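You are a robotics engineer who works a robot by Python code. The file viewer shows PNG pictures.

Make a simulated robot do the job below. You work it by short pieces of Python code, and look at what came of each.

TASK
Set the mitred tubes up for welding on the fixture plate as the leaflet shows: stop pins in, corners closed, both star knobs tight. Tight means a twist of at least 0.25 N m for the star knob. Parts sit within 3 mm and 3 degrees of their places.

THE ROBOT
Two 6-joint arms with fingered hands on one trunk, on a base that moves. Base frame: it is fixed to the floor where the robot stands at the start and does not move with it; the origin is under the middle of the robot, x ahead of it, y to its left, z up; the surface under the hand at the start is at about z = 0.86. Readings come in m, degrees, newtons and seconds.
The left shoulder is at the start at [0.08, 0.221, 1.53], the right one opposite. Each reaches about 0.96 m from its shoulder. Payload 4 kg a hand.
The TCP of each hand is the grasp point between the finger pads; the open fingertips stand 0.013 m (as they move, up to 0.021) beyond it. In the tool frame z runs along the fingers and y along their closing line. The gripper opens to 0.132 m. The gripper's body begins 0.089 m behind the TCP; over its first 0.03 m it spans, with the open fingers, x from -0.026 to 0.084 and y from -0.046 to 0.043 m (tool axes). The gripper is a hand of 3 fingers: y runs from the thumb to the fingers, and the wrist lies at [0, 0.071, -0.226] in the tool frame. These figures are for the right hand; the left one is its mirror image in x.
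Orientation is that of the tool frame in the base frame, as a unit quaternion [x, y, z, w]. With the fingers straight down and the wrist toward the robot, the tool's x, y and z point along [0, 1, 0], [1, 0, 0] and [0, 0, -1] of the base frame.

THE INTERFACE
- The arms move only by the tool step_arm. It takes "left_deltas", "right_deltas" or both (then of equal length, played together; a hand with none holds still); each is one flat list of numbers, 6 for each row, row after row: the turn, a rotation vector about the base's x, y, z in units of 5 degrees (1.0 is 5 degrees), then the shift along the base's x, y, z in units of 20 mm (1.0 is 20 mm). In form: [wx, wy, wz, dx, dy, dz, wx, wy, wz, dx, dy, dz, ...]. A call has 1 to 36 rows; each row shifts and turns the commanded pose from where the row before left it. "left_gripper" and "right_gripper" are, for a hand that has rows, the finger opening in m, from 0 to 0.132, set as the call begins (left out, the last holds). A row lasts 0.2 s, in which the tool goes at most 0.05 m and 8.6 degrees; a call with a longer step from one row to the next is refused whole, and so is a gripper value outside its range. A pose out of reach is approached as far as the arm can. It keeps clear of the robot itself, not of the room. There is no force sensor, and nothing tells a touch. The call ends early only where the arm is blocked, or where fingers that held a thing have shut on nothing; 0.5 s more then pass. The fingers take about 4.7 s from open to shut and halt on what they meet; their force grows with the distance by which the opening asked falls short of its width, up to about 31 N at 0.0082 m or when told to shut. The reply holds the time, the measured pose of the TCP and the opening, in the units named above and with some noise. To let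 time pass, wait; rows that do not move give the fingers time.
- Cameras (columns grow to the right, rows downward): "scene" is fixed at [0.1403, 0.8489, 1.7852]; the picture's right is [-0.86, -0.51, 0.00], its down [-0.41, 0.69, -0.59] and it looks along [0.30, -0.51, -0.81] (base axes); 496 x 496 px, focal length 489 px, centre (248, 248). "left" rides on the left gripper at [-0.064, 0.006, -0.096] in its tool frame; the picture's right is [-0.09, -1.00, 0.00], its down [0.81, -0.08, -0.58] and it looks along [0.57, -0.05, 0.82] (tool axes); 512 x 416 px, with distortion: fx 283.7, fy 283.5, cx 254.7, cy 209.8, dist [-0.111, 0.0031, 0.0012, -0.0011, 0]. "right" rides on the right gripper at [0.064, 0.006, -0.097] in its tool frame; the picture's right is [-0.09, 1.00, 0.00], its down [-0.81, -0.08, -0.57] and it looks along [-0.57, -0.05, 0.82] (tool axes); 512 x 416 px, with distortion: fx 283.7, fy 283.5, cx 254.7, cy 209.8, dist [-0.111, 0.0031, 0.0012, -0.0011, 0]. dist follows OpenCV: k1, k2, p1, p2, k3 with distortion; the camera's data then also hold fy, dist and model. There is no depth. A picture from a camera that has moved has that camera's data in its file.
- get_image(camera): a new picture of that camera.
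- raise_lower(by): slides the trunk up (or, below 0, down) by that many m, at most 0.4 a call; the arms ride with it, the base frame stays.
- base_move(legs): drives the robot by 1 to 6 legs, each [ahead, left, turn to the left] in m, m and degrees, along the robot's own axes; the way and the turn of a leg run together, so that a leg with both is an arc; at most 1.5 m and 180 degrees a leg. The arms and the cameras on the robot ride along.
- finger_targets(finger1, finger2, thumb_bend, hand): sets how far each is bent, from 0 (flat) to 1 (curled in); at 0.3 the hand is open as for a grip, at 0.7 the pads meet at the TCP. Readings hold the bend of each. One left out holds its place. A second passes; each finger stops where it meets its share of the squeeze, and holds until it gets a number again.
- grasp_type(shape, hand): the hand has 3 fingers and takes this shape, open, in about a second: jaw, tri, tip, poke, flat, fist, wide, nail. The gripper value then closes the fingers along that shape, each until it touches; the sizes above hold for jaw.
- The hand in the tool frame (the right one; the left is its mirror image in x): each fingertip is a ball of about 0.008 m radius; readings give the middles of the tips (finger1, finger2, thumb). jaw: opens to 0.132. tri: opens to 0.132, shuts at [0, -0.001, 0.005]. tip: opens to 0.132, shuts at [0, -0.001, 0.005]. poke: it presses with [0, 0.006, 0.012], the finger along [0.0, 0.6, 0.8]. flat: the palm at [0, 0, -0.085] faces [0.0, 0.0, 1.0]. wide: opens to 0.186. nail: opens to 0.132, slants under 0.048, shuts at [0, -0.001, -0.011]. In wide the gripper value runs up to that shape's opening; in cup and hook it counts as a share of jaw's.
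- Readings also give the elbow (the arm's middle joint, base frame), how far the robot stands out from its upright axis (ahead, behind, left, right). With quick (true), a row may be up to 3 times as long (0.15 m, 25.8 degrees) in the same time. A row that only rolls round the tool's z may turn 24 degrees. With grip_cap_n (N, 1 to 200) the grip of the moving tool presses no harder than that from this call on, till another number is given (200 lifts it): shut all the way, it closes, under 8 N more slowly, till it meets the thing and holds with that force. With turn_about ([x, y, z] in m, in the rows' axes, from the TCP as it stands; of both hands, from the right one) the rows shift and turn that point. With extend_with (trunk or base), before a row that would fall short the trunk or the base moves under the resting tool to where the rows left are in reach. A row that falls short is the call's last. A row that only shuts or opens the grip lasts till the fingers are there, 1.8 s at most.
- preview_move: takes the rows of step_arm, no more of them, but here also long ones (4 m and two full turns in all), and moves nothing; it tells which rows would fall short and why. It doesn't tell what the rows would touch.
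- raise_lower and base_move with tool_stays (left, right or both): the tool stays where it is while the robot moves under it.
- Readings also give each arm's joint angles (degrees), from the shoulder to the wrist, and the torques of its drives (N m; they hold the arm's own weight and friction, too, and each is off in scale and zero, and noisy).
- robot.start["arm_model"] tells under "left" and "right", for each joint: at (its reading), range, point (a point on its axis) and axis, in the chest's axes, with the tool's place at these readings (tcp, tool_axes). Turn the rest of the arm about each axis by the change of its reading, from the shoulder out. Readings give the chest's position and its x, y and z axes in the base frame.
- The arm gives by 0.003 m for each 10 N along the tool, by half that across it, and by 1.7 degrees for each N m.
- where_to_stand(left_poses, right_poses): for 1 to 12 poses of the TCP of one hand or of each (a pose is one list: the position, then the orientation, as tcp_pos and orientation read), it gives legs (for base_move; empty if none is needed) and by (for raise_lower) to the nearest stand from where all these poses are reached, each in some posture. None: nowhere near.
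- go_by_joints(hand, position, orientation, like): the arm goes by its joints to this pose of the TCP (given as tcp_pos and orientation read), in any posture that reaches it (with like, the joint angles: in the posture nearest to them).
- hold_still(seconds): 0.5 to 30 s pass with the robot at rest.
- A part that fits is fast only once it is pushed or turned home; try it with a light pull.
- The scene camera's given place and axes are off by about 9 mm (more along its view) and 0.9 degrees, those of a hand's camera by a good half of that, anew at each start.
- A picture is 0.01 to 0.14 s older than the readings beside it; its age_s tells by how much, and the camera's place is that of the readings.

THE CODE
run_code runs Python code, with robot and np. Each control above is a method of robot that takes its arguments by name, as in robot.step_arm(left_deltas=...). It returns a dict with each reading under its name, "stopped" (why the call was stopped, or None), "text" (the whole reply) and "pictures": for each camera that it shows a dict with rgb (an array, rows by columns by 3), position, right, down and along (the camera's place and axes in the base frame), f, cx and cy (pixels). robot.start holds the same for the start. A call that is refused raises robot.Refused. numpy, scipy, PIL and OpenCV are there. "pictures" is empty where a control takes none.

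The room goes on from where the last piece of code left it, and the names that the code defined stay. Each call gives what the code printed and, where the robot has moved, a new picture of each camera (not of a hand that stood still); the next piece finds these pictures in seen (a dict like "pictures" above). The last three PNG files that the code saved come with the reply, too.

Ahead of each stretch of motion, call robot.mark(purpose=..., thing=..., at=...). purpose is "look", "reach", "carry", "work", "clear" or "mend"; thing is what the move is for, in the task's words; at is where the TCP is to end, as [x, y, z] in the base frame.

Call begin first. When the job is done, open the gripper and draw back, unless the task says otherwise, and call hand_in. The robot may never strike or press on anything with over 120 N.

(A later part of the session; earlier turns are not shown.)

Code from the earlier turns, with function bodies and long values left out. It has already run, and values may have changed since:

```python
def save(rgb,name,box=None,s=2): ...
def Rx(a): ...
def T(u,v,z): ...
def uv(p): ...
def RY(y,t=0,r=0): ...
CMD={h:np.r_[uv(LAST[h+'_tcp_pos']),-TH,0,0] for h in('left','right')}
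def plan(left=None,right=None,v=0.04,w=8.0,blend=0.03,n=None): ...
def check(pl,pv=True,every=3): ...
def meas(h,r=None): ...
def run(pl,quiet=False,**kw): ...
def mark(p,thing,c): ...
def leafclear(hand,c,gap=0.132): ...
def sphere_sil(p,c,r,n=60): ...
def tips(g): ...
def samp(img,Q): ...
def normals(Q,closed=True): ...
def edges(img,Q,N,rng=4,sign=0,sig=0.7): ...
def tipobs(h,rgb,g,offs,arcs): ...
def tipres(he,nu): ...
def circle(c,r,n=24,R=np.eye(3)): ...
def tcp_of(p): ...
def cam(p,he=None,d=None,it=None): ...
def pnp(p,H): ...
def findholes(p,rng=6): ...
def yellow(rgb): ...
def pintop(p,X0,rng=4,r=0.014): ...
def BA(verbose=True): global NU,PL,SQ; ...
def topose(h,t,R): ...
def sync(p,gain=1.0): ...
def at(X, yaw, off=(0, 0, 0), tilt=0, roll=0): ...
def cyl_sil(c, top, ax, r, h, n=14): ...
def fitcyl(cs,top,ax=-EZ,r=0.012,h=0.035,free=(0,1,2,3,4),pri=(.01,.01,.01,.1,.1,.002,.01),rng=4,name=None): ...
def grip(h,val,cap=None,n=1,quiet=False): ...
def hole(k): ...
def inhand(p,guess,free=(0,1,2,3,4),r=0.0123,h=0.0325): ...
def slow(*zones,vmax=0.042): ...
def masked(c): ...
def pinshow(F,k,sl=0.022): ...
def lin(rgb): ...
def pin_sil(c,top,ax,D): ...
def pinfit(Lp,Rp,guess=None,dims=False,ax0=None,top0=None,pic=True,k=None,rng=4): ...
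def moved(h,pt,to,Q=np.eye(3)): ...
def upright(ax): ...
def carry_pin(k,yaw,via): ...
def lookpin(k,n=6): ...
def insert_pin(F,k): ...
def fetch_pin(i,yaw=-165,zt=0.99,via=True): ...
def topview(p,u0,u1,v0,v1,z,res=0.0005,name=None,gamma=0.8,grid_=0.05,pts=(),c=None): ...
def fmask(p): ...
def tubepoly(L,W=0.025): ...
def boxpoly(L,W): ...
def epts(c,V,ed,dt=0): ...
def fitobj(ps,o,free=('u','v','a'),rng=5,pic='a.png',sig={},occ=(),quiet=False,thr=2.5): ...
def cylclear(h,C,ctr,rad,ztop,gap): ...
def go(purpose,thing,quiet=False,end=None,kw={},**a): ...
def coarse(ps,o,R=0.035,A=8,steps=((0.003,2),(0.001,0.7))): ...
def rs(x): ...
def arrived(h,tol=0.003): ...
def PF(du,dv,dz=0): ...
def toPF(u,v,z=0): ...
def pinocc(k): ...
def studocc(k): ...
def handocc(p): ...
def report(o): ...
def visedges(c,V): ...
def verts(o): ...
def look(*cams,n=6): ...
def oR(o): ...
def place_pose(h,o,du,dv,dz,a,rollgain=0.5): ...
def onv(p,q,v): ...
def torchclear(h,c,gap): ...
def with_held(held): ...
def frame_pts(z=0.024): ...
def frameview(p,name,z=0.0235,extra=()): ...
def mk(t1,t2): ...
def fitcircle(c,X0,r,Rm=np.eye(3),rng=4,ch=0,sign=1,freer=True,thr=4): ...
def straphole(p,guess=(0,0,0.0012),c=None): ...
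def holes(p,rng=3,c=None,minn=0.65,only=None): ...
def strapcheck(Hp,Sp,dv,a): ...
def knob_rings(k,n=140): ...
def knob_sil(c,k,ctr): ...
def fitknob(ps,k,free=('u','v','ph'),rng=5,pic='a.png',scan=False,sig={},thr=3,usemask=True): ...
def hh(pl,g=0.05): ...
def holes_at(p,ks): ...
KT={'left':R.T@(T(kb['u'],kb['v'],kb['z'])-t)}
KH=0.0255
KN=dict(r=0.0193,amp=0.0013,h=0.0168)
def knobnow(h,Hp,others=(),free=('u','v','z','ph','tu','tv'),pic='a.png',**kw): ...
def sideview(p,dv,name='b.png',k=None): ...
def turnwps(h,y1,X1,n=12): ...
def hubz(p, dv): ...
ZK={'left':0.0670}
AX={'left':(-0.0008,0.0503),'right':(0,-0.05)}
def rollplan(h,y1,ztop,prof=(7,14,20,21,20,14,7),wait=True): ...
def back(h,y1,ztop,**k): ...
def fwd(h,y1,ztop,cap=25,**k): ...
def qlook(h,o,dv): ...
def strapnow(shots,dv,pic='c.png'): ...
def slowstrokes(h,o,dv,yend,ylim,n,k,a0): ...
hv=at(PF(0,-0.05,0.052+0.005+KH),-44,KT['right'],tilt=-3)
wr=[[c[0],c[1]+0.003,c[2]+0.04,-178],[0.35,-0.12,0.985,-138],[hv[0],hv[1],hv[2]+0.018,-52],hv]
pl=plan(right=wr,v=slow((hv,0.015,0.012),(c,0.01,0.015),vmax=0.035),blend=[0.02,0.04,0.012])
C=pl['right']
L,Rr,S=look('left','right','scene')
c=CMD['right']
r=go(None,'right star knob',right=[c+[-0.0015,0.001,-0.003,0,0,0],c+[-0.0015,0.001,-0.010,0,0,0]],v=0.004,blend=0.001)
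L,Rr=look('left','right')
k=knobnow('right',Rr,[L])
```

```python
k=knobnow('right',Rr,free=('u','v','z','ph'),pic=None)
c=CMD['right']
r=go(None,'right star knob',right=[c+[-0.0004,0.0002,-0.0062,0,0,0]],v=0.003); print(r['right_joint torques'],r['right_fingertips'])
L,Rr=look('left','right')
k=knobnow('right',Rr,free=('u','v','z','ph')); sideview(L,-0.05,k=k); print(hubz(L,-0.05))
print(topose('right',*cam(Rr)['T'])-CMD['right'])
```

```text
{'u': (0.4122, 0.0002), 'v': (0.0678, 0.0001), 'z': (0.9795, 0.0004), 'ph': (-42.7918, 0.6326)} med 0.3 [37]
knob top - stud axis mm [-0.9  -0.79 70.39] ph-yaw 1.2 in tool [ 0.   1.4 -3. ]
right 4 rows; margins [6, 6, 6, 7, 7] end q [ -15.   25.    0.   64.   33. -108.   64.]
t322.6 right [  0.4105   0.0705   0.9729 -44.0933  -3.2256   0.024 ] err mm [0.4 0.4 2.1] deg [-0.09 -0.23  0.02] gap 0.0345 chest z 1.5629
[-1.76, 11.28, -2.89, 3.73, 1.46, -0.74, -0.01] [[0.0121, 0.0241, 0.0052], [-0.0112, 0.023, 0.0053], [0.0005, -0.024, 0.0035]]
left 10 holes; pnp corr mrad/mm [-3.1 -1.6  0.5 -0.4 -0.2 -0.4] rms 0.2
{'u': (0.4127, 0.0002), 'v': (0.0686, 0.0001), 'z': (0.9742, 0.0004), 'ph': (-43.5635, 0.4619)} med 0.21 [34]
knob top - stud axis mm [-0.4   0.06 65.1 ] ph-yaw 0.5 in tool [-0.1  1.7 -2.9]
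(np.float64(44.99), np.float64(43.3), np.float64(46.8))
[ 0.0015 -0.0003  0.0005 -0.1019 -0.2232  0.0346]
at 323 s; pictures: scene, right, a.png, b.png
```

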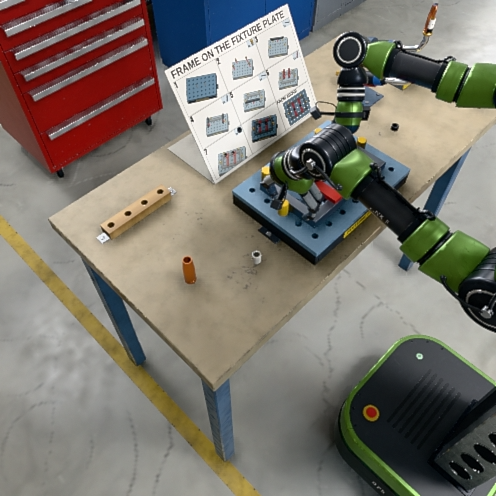

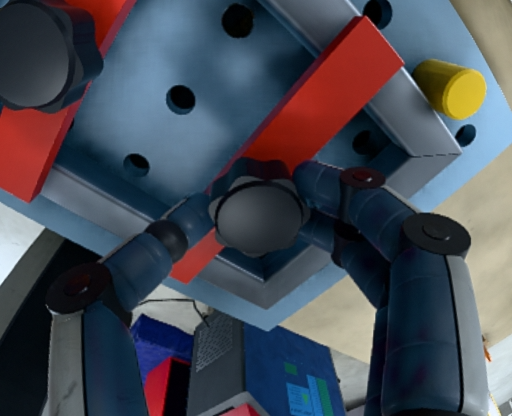

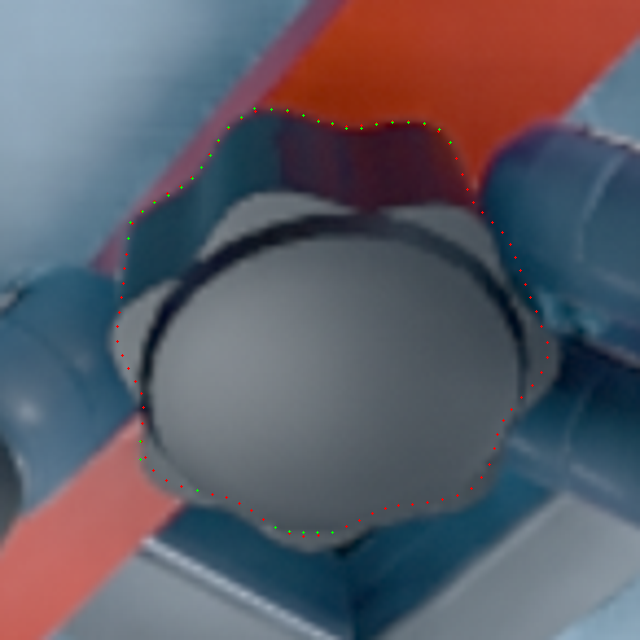

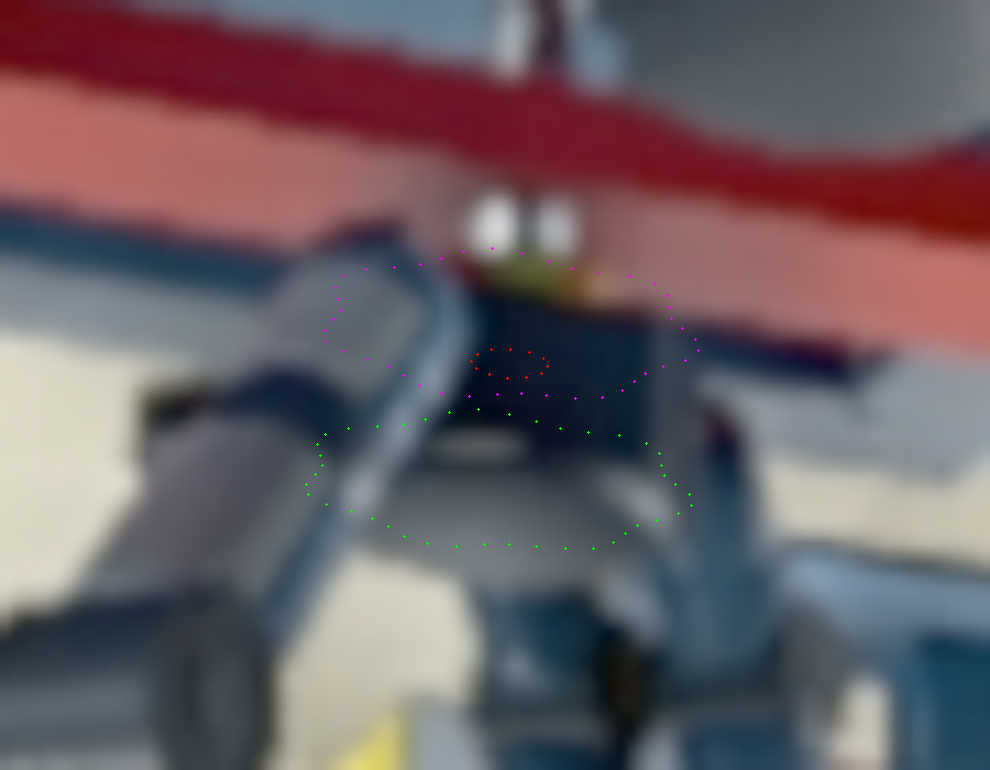

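```python
c=CMD['right']; X0=toPF(*uv(T(*c[:3])+RY(*c[3:])@KT['right'])); print(X0*1000)
r=go('work','right star knob',right=turnwps('right',-147,PF(-0.001,-0.0494,X0[2]-0.0002)),blend=0.002,w=8.3)
print(r['right_joint torques'],r['right_fingertips'],r['right_joint angles'])
L,Rr=look('left','right')
k=knobnow('right',Rr,free=('u','v','z','ph')); sideview(L,-0.05,k=k); print(hubz(L,-0.05)); a0=strapnow([Rr],-0.05)
print(topose('right',*cam(Rr)['T'])-CMD['right'])
```

```text
[ -1.8908 -48.7856  66.3   ]
right 15 rows; margins [7, 8, 11, 15, 19, 23, 26, 27, 28, 28, 29, 30, 28, 19, 11, 7] end q [-19.  11.   0.  85.   9. -60. 164.]
t326.2 right [   0.4118    0.0701    0.9718 -147.1905   -3.0246   -0.0969] err mm [-0.7 -0.   1.2] deg [-0.19 -0.02 -0.1 ] gap 0.0341 chest z 1.5629
[-0.85, 10.66, -3.07, 5.17, 0.74, 0.3, -0.05] [[0.0119, 0.0232, 0.0057], [-0.0119, 0.0233, 0.0036], [0.0001, -0.0252, 0.0031]] [-19.6, 11.0, 0.0, 85.4, 9.3, -60.3, 164.7]
left 10 holes; pnp corr mrad/mm [-3.  -1.5  0.2 -0.3 -0.1 -0.3] rms 0.2
right 5 holes; pnp corr mrad/mm [-0.6  1.2  2.4  0.8 -0.1 -0.4] rms 0.13
{'u': (0.4135, 0.0001), 'v': (0.068, 0.0001), 'z': (0.9776, 0.0002), 'ph': (-145.6813, 0.3502)} med 0.16 [52]
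knob top - stud axis mm [ 0.42 -0.61 68.47] ph-yaw 1.5 in tool [ 1.8  0.8 -6. ]
(np.float64(44.73), np.float64(42.8), np.float64(46.5))
    strap [ 0.6  0.4 37. ] a 0.47
[ 0.0003 -0.0003  0.001  -0.1745  0.0652 -0.1567]
at 326 s; pictures: scene, right, a.png, b.png, c.png
```

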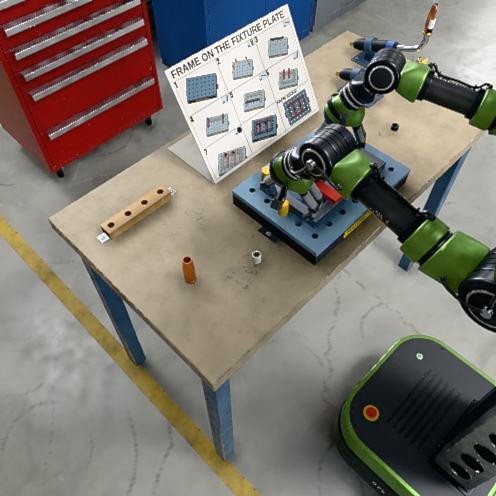

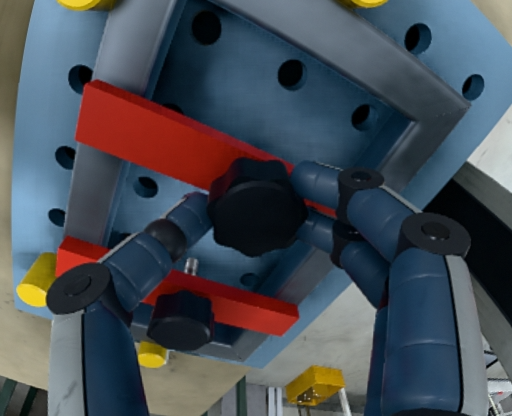

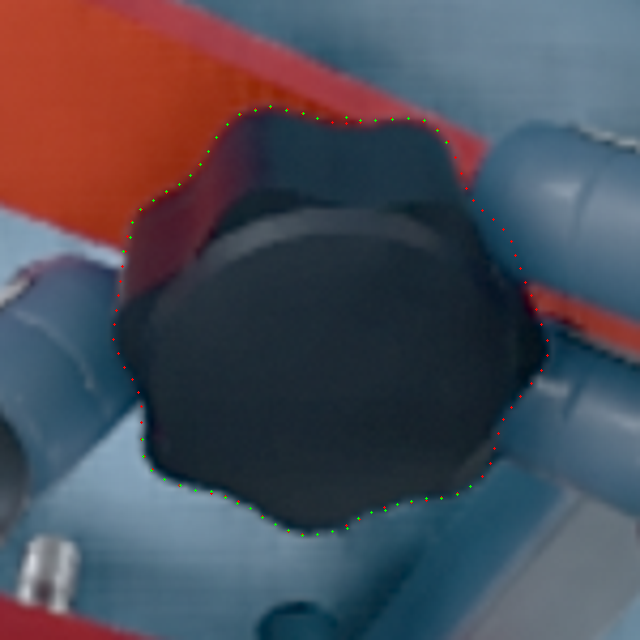

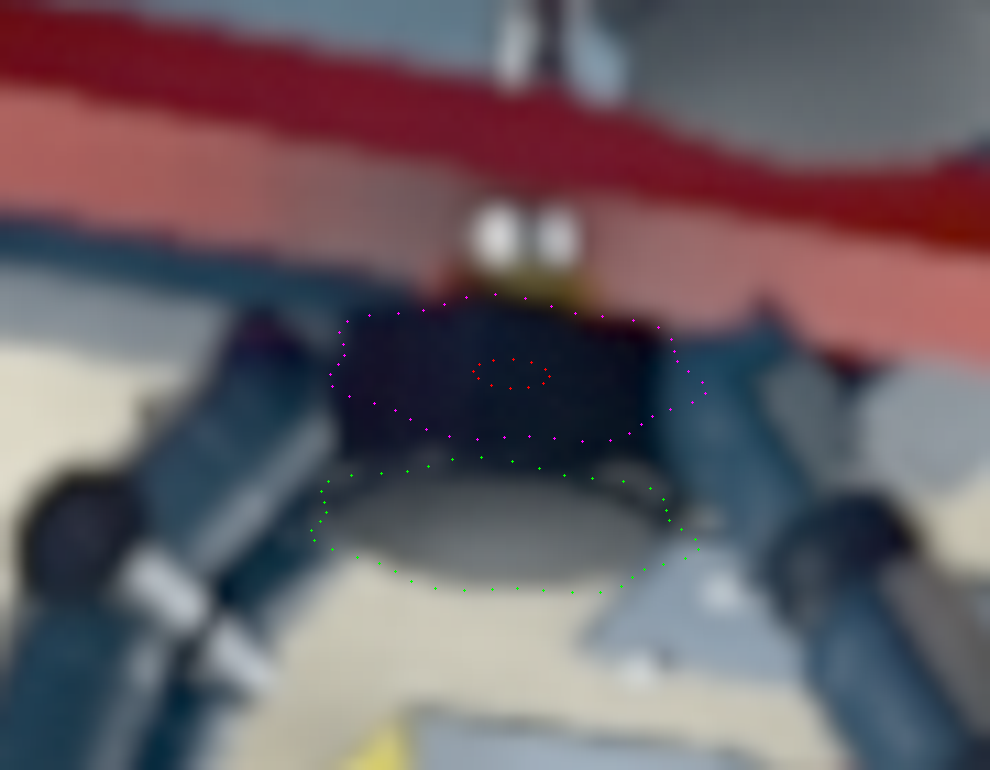

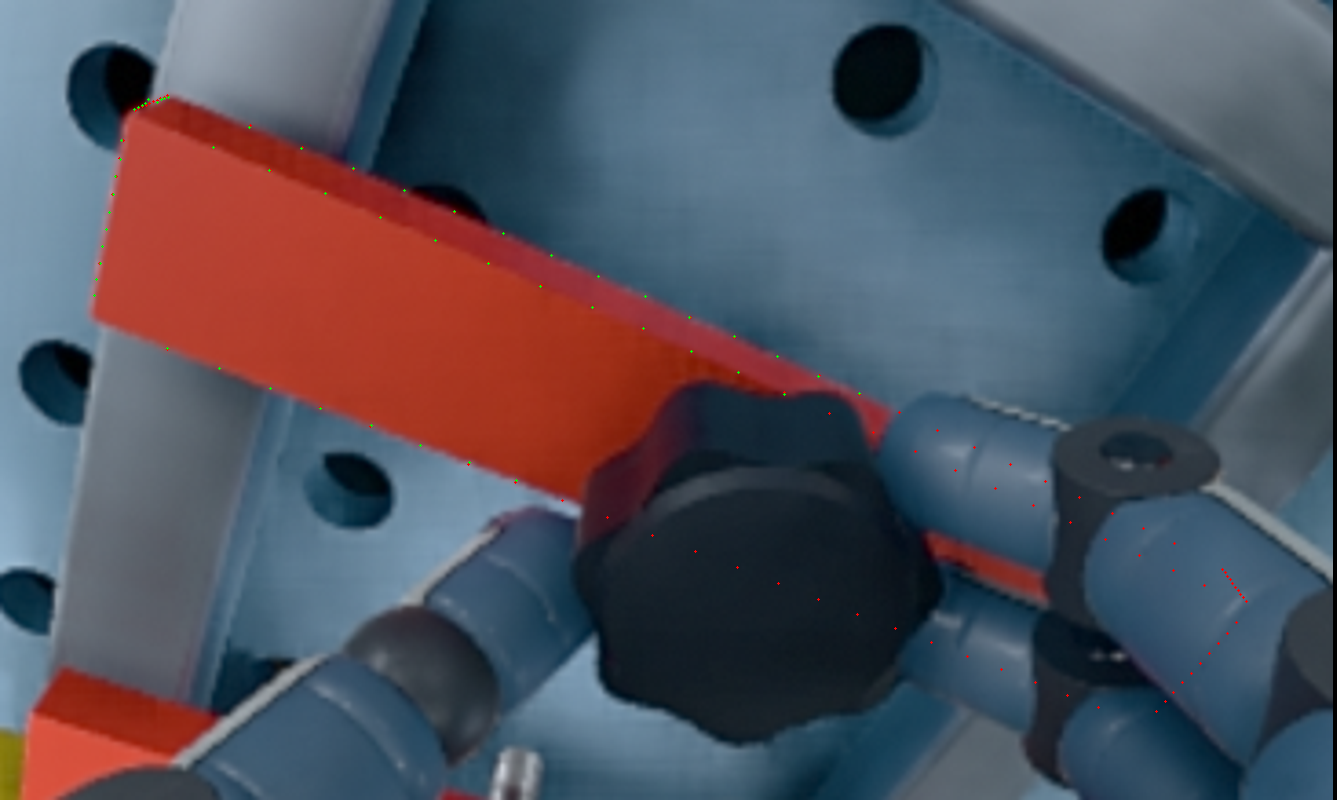

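```python
AX['right']=(-0.0005,-0.0496); ZK['right']=0.0671; KT['right']=np.array([0.0012,0.0012,-0.0055]); TURN=103.0; HR=[44.73]
def faststrokes(n):
    global k,L,Rr,TURN
    for i in range(n):
        p0=k['ph']+102.86; y0=float(np.clip(p0-1,-47,-38))
        r=back('right',y0,ZK['right'])
        if r['stopped'] or not arrived('right',0.0035): return 'back'
        ZK['right']-=0.0004
        r=fwd('right',-147,ZK['right'])
        Rr,L,k,lag,hz=qlook('right','left',-0.05); HR.append(hz); a=strapnow([Rr],-0.05); TURN+=p0-k['ph']
        if r['stopped'] or abs(lag)>5 or abs(a-a0)>0.8 or meas('right')[3]-CMD['right'][3]>0.7: return 'resist'
print(faststrokes(6),TURN,np.array(HR)); sideview(L,-0.05,k=k)
```

```text
t329.2 right [  0.4116   0.0706   0.9721 -43.7306  -0.11    -0.0321] err mm [-0.9  1.6 -0. ] deg [ 0.09 -0.11 -0.03] gap 0.0498 chest z 1.5629
t332.1 right [   0.4128    0.0682    0.9719 -147.0334    0.0541   -0.3197] err mm [ 0.3 -0.8  0.2] deg [-0.03  0.05 -0.32] gap 0.0343 chest z 1.5629
    [1.29, 11.92, -2.4, 6.41, 0.3, 0.52, -0.25] [[0.0117, 0.0244, 0.0049], [-0.0121, 0.0235, 0.005], [-0.0002, -0.0252, 0.0032]]
    knob [ 0.3 -0.6 68. ] ph -145.9 lag 1.2 in tool [ 1.3  1.  -6.1] hub [44.22, 42.3, 46.0]
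    strap [ 0.6  0.3 37. ] a 0.48
t335.1 right [  0.4122   0.0705   0.9725 -43.9826   0.0318  -0.11  ] err mm [-0.4  1.5  0.8] deg [ 0.02  0.03 -0.11] gap 0.0496 chest z 1.5629
t338.1 right [   0.4138    0.0692    0.9707 -147.0331    0.0393    0.2533] err mm [ 1.3  0.3 -0.6] deg [-0.03  0.04  0.25] gap 0.035 chest z 1.5629
    [-0.17, 10.4, -3.03, 6.87, 0.56, 0.46, -0.09] [[0.0123, 0.024, 0.0048], [-0.0122, 0.0232, 0.0044], [0.0004, -0.025, 0.003]]
    knob [ 0.3 -0.6 67.6] ph -144.9 lag 2.1 in tool [ 0.9  1.5 -6.4] hub [43.75, 41.8, 45.5]
    strap [ 0.6  0.4 37. ] a 0.49
t341.2 right [  0.4113   0.0701   0.9714 -43.0062   0.0328  -0.1098] err mm [-1.2  1.1  0.1] deg [ 0.01  0.03 -0.11] gap 0.05 chest z 1.5629
t344.5 right [   0.413     0.0703    0.9701 -147.1933    0.1867   -0.1331] err mm [ 0.5  1.3 -0.8] deg [-0.19  0.19 -0.13] gap 0.0346 chest z 1.5629
    [1.45, 10.89, -3.78, 5.67, 0.19, 0.42, -0.32] [[0.0127, 0.0227, 0.005], [-0.0125, 0.0232, 0.004], [0.0009, -0.0253, 0.0031]]
    knob [ 0.2 -0.6 67.1] ph -146.2 lag 1.0 in tool [ 1.4  1.9 -6. ] hub [43.32, 41.5, 45.3]
    strap [ 0.6  0.3 37. ] a 0.59
t347.6 right [  0.4116   0.0698   0.9719 -44.3446   0.1416  -0.0786] err mm [-0.9  0.8  1. ] deg [ 0.02  0.14 -0.08] gap 0.049 chest z 1.5629
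t350.6 right [   0.4138    0.0695    0.9694 -147.1266    0.1598    0.0269] err mm [ 1.3  0.6 -1.1] deg [-0.13  0.16  0.03] gap 0.0344 chest z 1.5629
    [-0.5, 10.08, -3.57, 6.68, 0.65, 0.52, -0.09] [[0.012, 0.0244, 0.0049], [-0.0115, 0.0244, 0.0056], [-0.0001, -0.0255, 0.0025]]
    knob [ 0.3 -0.8 66.8] ph -145.3 lag 1.9 in tool [ 1.2  1.6 -6.8] hub [42.87, 41.0, 44.8]
    strap [ 0.6  0.2 37. ] a 0.51
t353.5 right [  0.4111   0.0691   0.9708 -43.7305   0.0779   0.1421] err mm [-1.5  0.1  0.3] deg [-0.29  0.08  0.14] gap 0.0494 chest z 1.5629
t356.7 right [   0.4131    0.0703    0.9699 -147.033     0.1328    0.1869] err mm [ 0.6  1.3 -0.2] deg [-0.03  0.13  0.19] gap 0.0348 chest z 1.5629
    [0.54, 10.32, -3.54, 7.19, 0.8, 0.52, -0.1] [[0.0123, 0.0241, 0.0043], [-0.0128, 0.024, 0.0043], [0.0002, -0.0236, 0.0032]]
    knob [ 0.3 -0.7 66.4] ph -145.7 lag 1.3 in tool [ 1.5  1.6 -6.1] hub [42.31, 40.3, 44.3]
    strap [ 0.6  0.3 37. ] a 0.55
t359.6 right [  0.4119   0.0701   0.9705 -43.8407   0.1421  -0.0781] err mm [-0.6  1.1  0.4] deg [ 0.02  0.14 -0.08] gap 0.0499 chest z 1.5629
t362.6 right [   0.4144    0.0691    0.9702 -146.8735    0.0935   -0.0662] err mm [1.8 0.1 0.5] deg [ 0.13  0.09 -0.07] gap 0.0349 chest z 1.562
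    [0.86, 9.98, -3.36, 5.84, 0.32, -0.24, -0.12] [[0.0117, 0.0242, 0.0053], [-0.0125, 0.0241, 0.0049], [-0.0003, -0.024, 0.0034]]
    knob [ 0.3 -0.9 65.9] ph -146.0 lag 0.8 in tool [ 0.4  1.8 -6.3] hub [41.28, 39.0, 43.5]
    strap [ 0.5  0.2 37. ] a 0.52
None 720.5111334615804 [44.73 44.22 43.75 43.32 42.87 42.31 41.28]
at 363 s; pictures: scene, right, a.png, c.png, b.png
```

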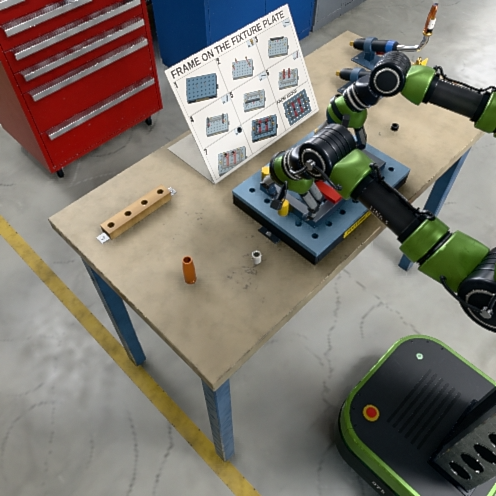

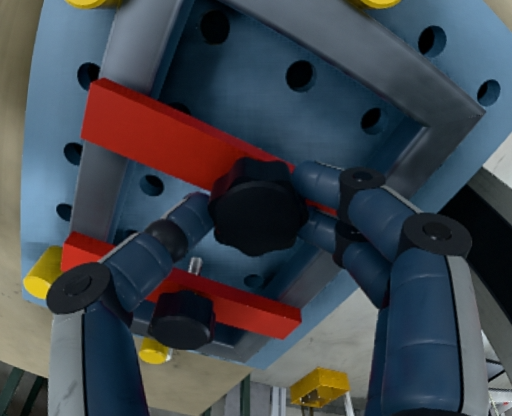

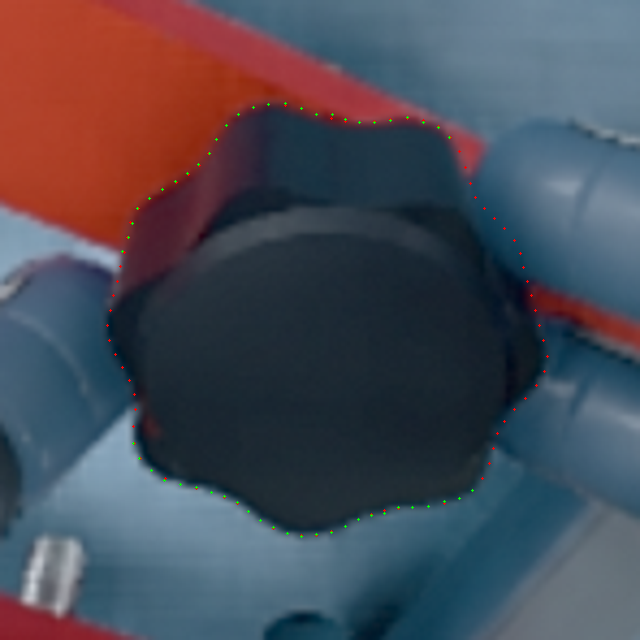

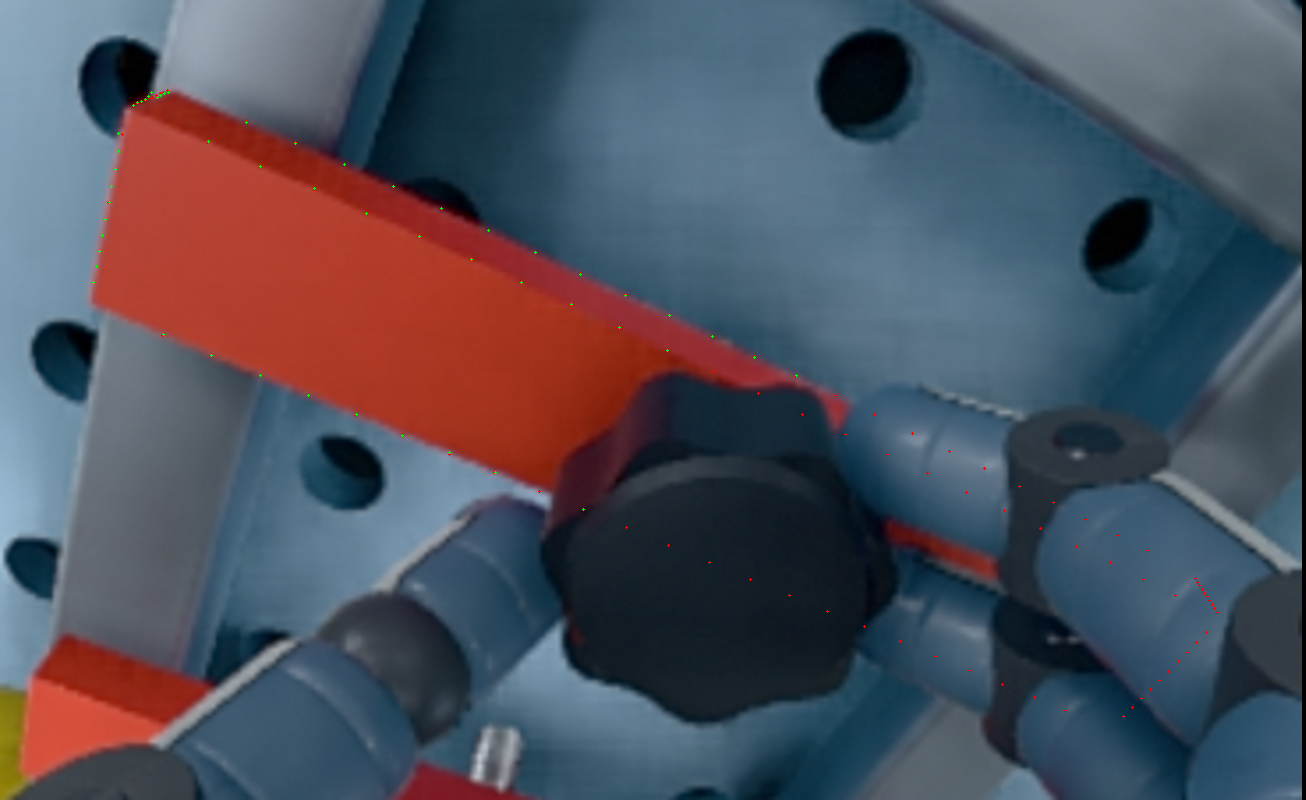

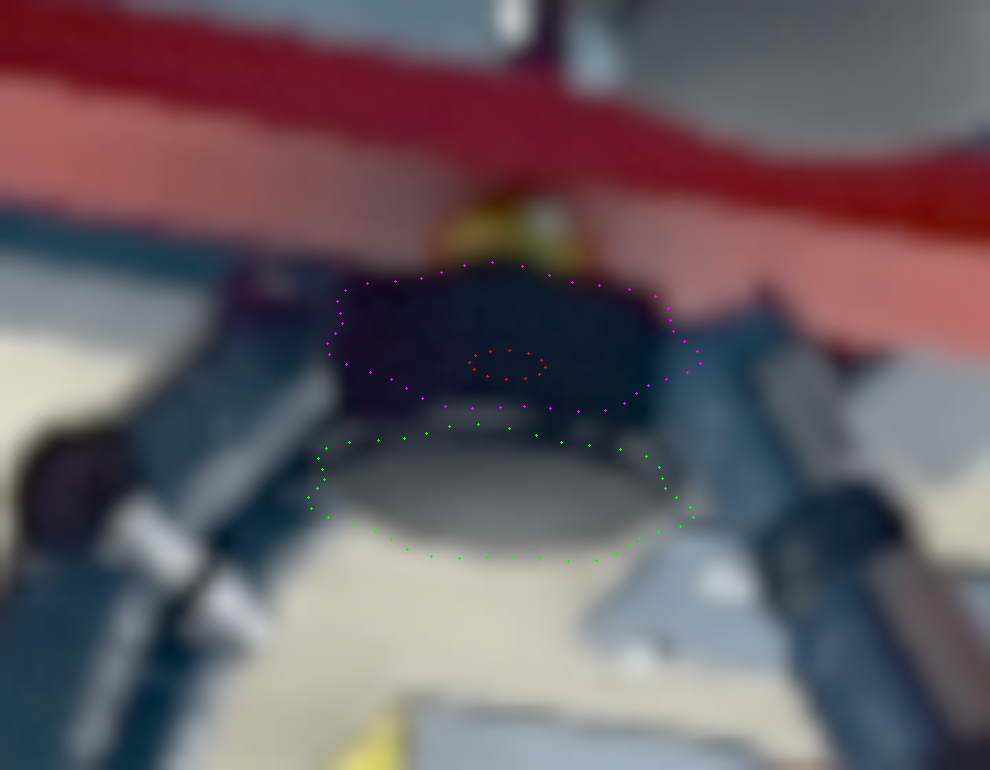

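```python
print(faststrokes(6),TURN,np.array(HR)); sideview(L,-0.05,k=k)
p=PF(0,0.05,0.0625); kl=fitknob([Rr,L],dict(KN,u=p[0],v=p[1],z=p[2],ph=-176.1),('u','v','z','ph')); print(toPF(kl['u'],kl['v'],kl['z'])*1000)
```

```text
t365.7 right [  0.4122   0.069    0.971  -44.0928   0.0635  -0.2202] err mm [-0.3  0.1  1.3] deg [ 0.08  0.06 -0.22] gap 0.0488 chest z 1.5628
t368.7 right [   0.4116    0.0706    0.9691 -147.0333    0.2533   -0.0393] err mm [-0.9  1.7 -0.2] deg [-0.03  0.25 -0.04] gap 0.0336 chest z 1.5628
    [0.67, 9.98, -3.94, 6.92, 0.73, 0.4, -0.15] [[0.0123, 0.0234, 0.0053], [-0.0116, 0.0237, 0.0049], [0.0003, -0.0248, 0.0026]]
    knob [ 0.3 -0.7 65.5] ph -145.3 lag 1.8 in tool [ 2.2  0.7 -5.4] hub [40.9, 38.5, 43.0]
    strap [ 0.5  0.3 37. ] a 0.46
t371.7 right [  0.412    0.0692   0.9703 -43.2585  -0.1099  -0.0325] err mm [-0.6  0.2  1. ] deg [ 0.15 -0.11 -0.03] gap 0.0496 chest z 1.5628
t374.8 right [   0.4144    0.0698    0.968  -147.2863   -0.0666   -0.0933] err mm [ 1.8  0.8 -0.9] deg [-0.29 -0.07 -0.09] gap 0.0341 chest z 1.5628
    [1.69, 10.78, -3.23, 6.64, 0.75, 0.3, -0.08] [[0.0124, 0.0225, 0.0051], [-0.0114, 0.0228, 0.0052], [-0.0005, -0.0243, 0.003]]
    knob [ 0.3 -0.6 65. ] ph -146.2 lag 1.0 in tool [ 1.1  1.6 -6.2] hub [40.28, 38.0, 42.5]
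    strap [ 0.6  0.4 37. ] a 0.45
t377.8 right [  0.4113   0.0699   0.9696 -44.3445   0.0315  -0.1101] err mm [-1.3  0.9  0.7] deg [-0.01  0.03 -0.11] gap 0.0489 chest z 1.5628
t380.7 right [   0.4143    0.0703    0.9679 -147.0331    0.0393    0.2533] err mm [ 1.7  1.3 -0.6] deg [-0.03  0.04  0.25] gap 0.0336 chest z 1.562
    [0.29, 9.87, -2.73, 5.95, 0.33, -0.08, -0.16] [[0.0123, 0.0237, 0.0046], [-0.0115, 0.0241, 0.004], [0.0001, -0.0236, 0.0042]]
    knob [ 0.4 -0.7 64.8] ph -145.0 lag 2.0 in tool [ 1.2  2.1 -6.5] hub [39.93, 37.8, 42.0]
    strap [ 0.6  0.3 37. ] a 0.51
t383.9 right [  0.4108   0.0701   0.9689 -43.1486  -0.0445  -0.2522] err mm [-1.7  1.2  0.4] deg [-0.04 -0.04 -0.25] gap 0.0494 chest z 1.5616
t387.0 right [   0.4133    0.0701    0.9678 -147.2862    0.2264    0.12  ] err mm [ 0.7  1.2 -0.3] deg [-0.29  0.23  0.12] gap 0.0336 chest z 1.5616
    [1.04, 10.22, -3.23, 6.71, 0.69, 0.45, -0.1] [[0.0122, 0.0239, 0.005], [-0.0125, 0.0242, 0.005], [-0.0003, -0.0234, 0.003]]
    knob [ 0.3 -0.8 64.3] ph -145.9 lag 1.4 in tool [ 1.7  1.1 -6.2] hub [39.3, 37.0, 41.5]
    strap [ 0.5  0.2 37. ] a 0.48
t390.5 right [  0.4108   0.0691   0.9693 -43.9826   0.0318  -0.11  ] err mm [-1.7  0.1  1.2] deg [ 0.02  0.03 -0.11] gap 0.05 chest z 1.5616
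t393.5 right [   0.4128    0.0685    0.9665 -147.1266   -0.0269    0.1598] err mm [ 0.2 -0.5 -1.2] deg [-0.13 -0.03  0.16] gap 0.034 chest z 1.5616
    [1.28, 12.19, -2.83, 8.44, 0.5, 1.29, -0.26] [[0.0126, 0.0233, 0.0049], [-0.0114, 0.0226, 0.0052], [-0.0001, -0.0262, 0.0028]]
    knob [ 0.3 -0.8 63.9] ph -145.4 lag 1.8 in tool [ 0.5  0.2 -6.6] hub [39.06, 37.0, 41.3]
    strap [ 0.5  0.3 37. ] a 0.45
t396.5 right [  0.4114   0.0684   0.9683 -43.4781   0.1876   0.1747] err mm [-1.1 -0.5  0.6] deg [0.02 0.19 0.17] gap 0.0484 chest z 1.5616
t399.5 right [   0.413     0.0696    0.9667 -146.8735    0.0273   -0.1598] err mm [ 0.4  0.7 -0.6] deg [ 0.13  0.03 -0.16] gap 0.0333 chest z 1.5615
    [1.01, 11.62, -2.79, 8.04, -0.07, 0.68, -0.38] [[0.0108, 0.0241, 0.0044], [-0.0123, 0.0222, 0.0041], [-0.0001, -0.0253, 0.003]]
    knob [ 0.3 -0.7 63.3] ph -145.3 lag 1.5 in tool [ 1.1  1.3 -6.5] hub [38.52, 36.5, 40.5]
    strap [ 0.6  0.4 37. ] a 0.39
None 1336.939513413933 [44.73 44.22 43.75 43.32 42.87 42.31 41.28 40.9  40.28 39.93 39.3  39.06 38.52]
{'u': (0.4122, 0.0001), 'v': (0.1688, 0.0001), 'z': (0.971, 0.0001), 'ph': (-174.4641, 0.5415)} med 0.32 [70, 53]
[-0.0703 50.1799 61.8468]
at 400 s; pictures: scene, c.png, b.png, a.png
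```

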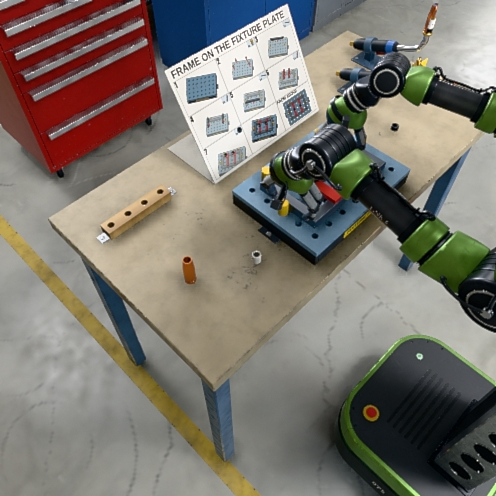

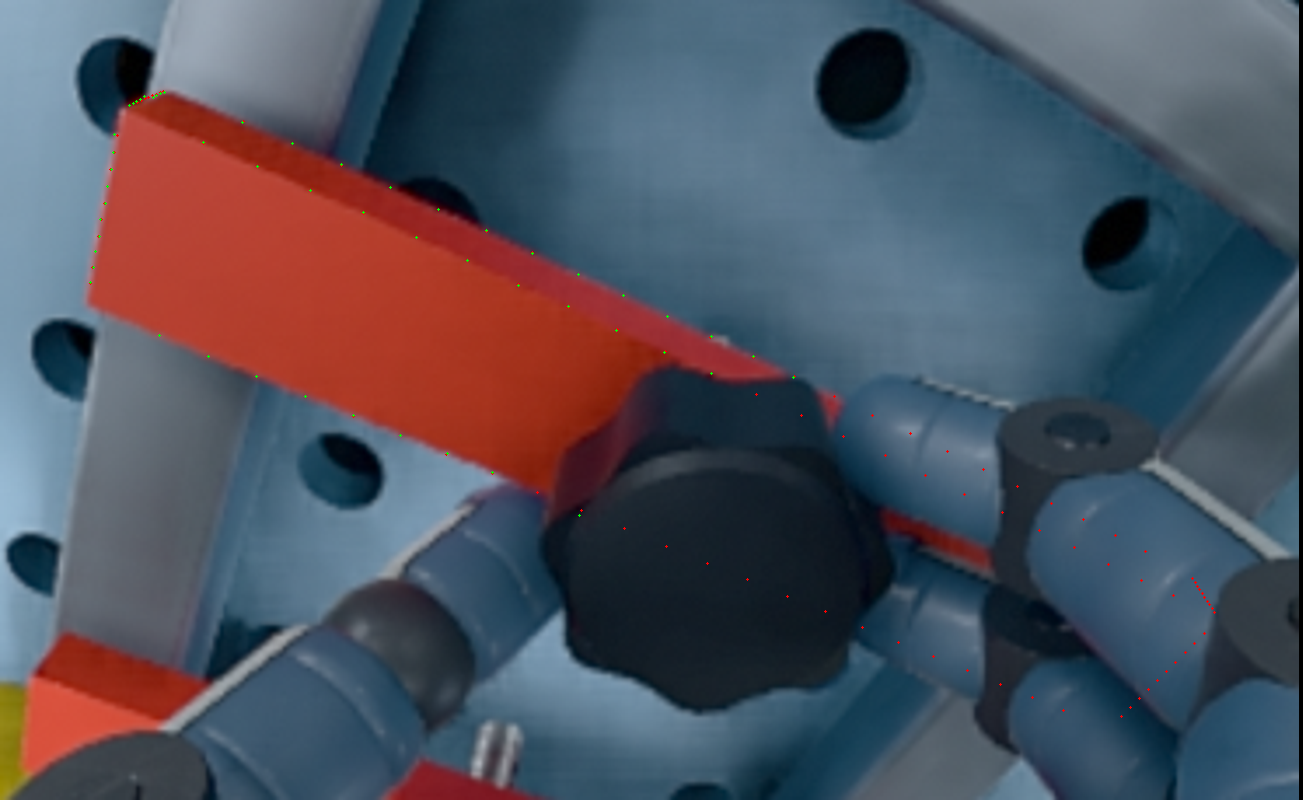

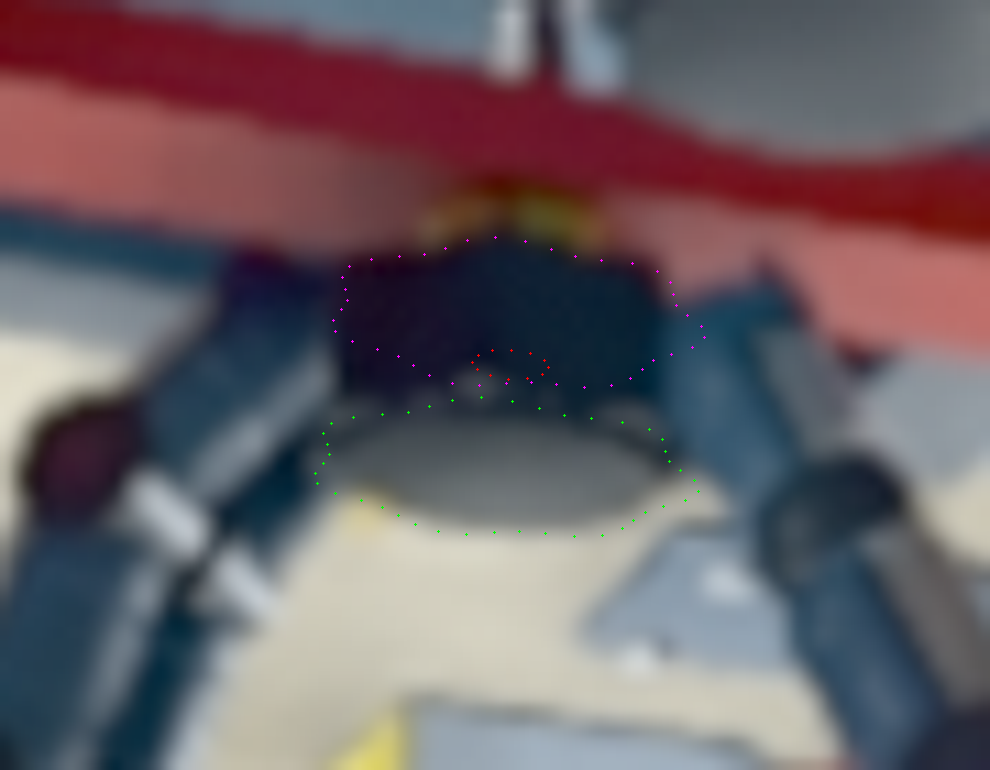

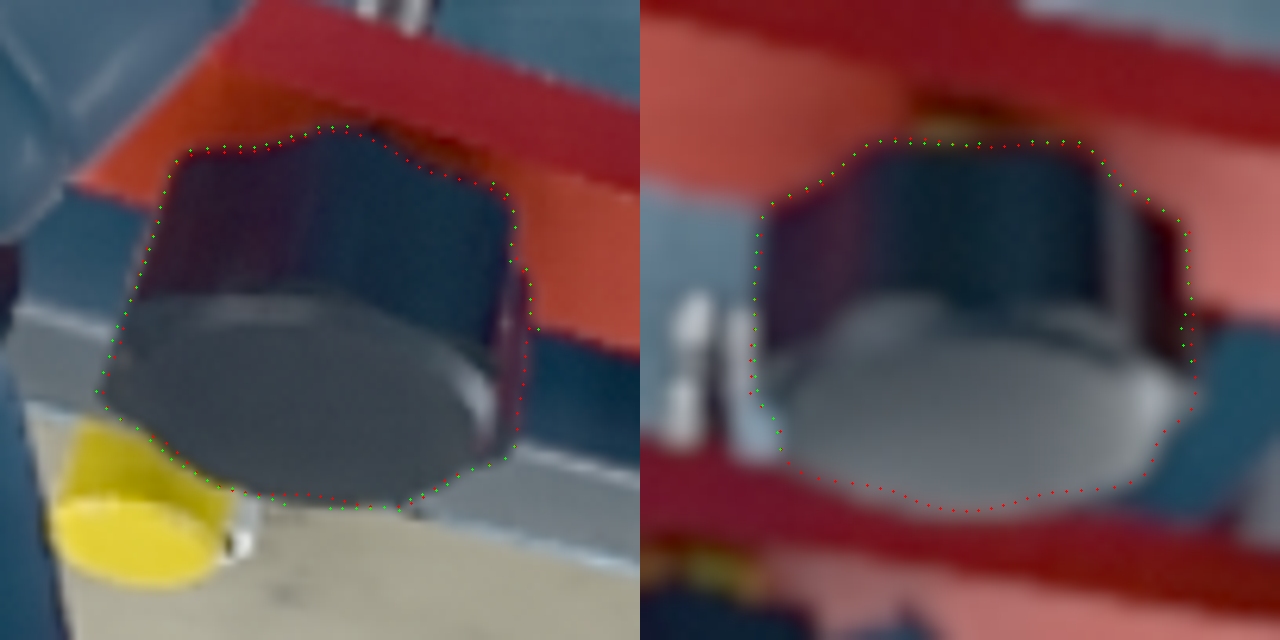

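```python
s=faststrokes(1); print(s,TURN)
if s is None:
    Rr,L,k,stop=slowstrokes('right','left',-0.05,-147,(-47,-38),1,k,a0); print(stop)
sideview(L,-0.05,k=k)
```

```text
t402.4 right [  0.4112   0.0682   0.9671 -43.6202   0.1555   0.2843] err mm [-1.4 -0.8 -0.2] deg [-0.18  0.16  0.28] gap 0.0489 chest z 1.5616
t405.4 right [   0.4135    0.0691    0.966  -147.0335   -0.1205    0.2262] err mm [ 1.   0.1 -0.9] deg [-0.03 -0.12  0.23] gap 0.0343 chest z 1.5616
    [0.74, 13.14, -3.76, 8.73, -0.04, 1.23, -0.39] [[0.0124, 0.0235, 0.0051], [-0.0118, 0.0232, 0.0051], [0.0003, -0.025, 0.0025]]
    knob [ 0.3 -0.9 63.1] ph -145.9 lag 1.1 in tool [ 1.   0.8 -7.2] hub [37.99, 36.0, 40.0]
    strap [ 0.6  0.2 37. ] a 0.52
None 1440.4229741793806
t408.4 right [  0.4116   0.0688   0.9667 -43.9508  -0.0319   0.1101] err mm [-0.9 -0.2 -0.2] deg [ 0.11 -0.03  0.11] gap 0.049 chest z 1.5616
t410.7 right [  0.4124   0.0686   0.9658 -78.3133   0.1166   0.1125] err mm [-0.1 -0.4 -0.8] deg [0.06 0.12 0.11] gap 0.0327 chest z 1.5616
    [1.98, 13.64, -3.16, 6.21, 0.49, 0.29, -0.09] [[0.012, 0.0237, 0.0054], [-0.0114, 0.0231, 0.0051], [-0.0007, -0.0251, 0.0048]]
code102:10: RuntimeWarning: invalid value encountered in scalar divide
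  return round(1000*(w@zs)/w.sum(),2),round(1000*k.min(),1),round(1000*k.max(),1)
Traceback (most recent call last):
  File "code125", line 3, in <module>
    Rr,L,k,stop=slowstrokes('right','left',-0.05,-147,(-47,-38),1,k,a0); print(stop)
                ~~~~~~~~~~~^^^^^^^^^^^^^^^^^^^^^^^^^^^^^^^^^^^^^^^^^^^^
  File "code112", line 9, in slowstrokes
    A,B,k,lag,hz=qlook(h,o,dv); a=strapnow([A],dv)
                 ~~~~~^^^^^^^^
  File "code109", line 5, in qlook
    t,R=cam(A)['T']; lag=k['ph']-topose(h,t,R)[3]; hz=hubz(B,dv) if o!='scene' else (0,)
                                                      ~~~~^^^^^^
  File "code102", line 10, in hubz
    return round(1000*(w@zs)/w.sum(),2),round(1000*k.min(),1),round(1000*k.max(),1)
                                                   ~~~~~^^
ValueError: zero-size array to reduction operation minimum which has no identity
at 411 s; pictures: scene, right, c.png, a.png
```

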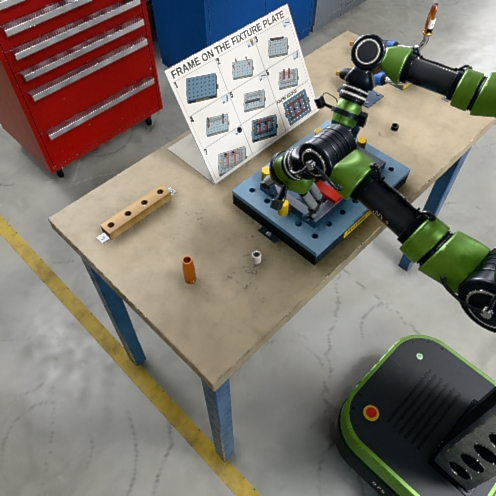

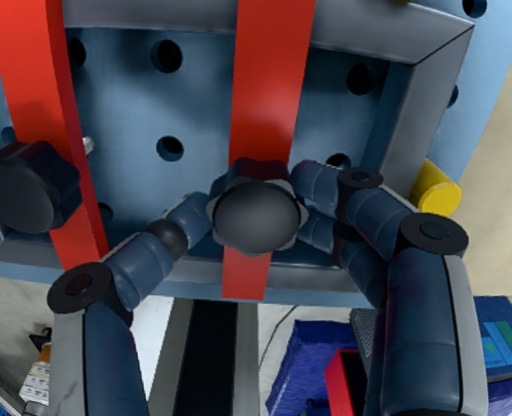

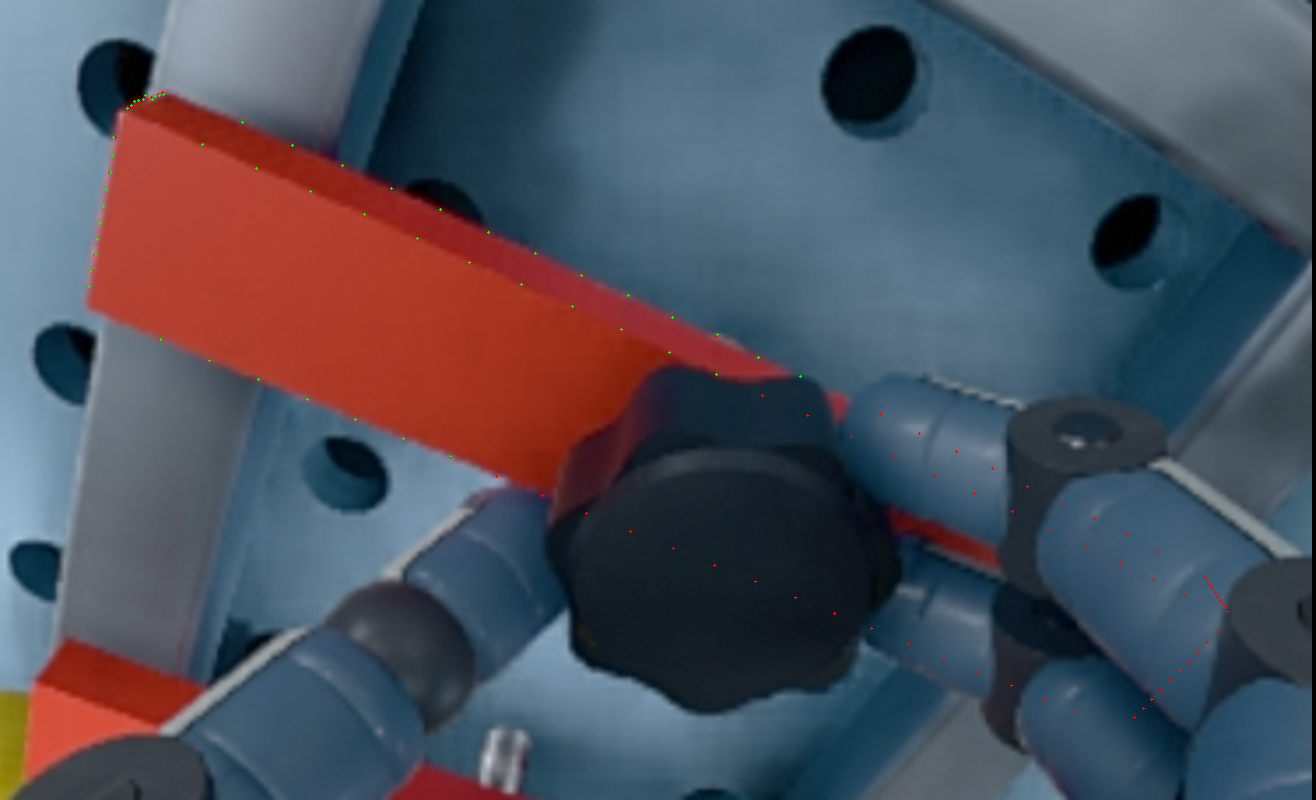

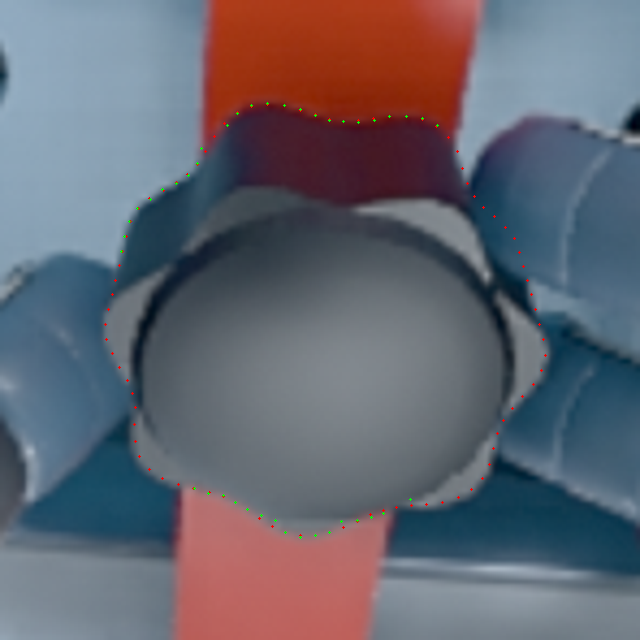

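```python
_hz=hubz
def hubz(p,dv):
    try: return _hz(p,dv)
    except ValueError: return (0,)
Rr,L,k,lag,hz=qlook('right','left',-0.05)
for y in(-113,-147):
    if abs(lag)>5.5: break
    r=run(rollplan('right',y,ZK['right'],prof=(7,10,10,7),wait=False)); print('   ',r['right_joint torques'],r['right_fingertips'])
    Rr,L,k,lag,hz=qlook('right','left',-0.05); a=strapnow([Rr],-0.05)
    if r['stopped'] or meas('right')[3]-CMD['right'][3]>0.8: break
sideview(L,-0.05,k=k)
```

```text
knob [ 0.3 -0.1 62.3] ph -76.3 lag 2.1 in tool [ 1.3  1.  -6.1] hub [0.0]
t412.0 right [   0.413     0.0696    0.9655 -112.8668   -0.2897   -0.1456] err mm [ 0.5  0.6 -1.1] deg [ 0.13 -0.29 -0.15] gap 0.0328 chest z 1.5616
    [2.1, 12.23, -3.72, 6.92, 0.24, 0.85, -0.2] [[0.0122, 0.0225, 0.0056], [-0.0114, 0.0231, 0.0051], [-0.0002, -0.0258, 0.0033]]
    knob [ 0.5 -0.3 62.6] ph -109.9 lag 2.9 in tool [ 0.7  1.3 -6.5] hub [37.45, 35.5, 39.5]
    strap [ 0.9  0.3 37. ] a 0.49
t413.4 right [   0.4133    0.0692    0.9656 -145.8879   -0.1881    0.1309] err mm [ 0.7  0.2 -1. ] deg [ 1.11 -0.19  0.13] gap 0.0328 chest z 1.5615
    [2.87, 11.94, -3.08, 6.65, 0.04, 0.79, 0.28] [[0.0122, 0.0225, 0.0056], [-0.0114, 0.0231, 0.0051], [-0.0006, -0.025, 0.0038]]
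    knob [ 0.3 -0.6 62.6] ph -138.5 lag 7.3 in tool [ 0.6  0.7 -5.9] hub [37.53, 35.2, 39.8]
    strap [ 0.6  0.2 37. ] a 0.49
at 413 s; pictures: scene, right, a.png, c.png, b.png
```

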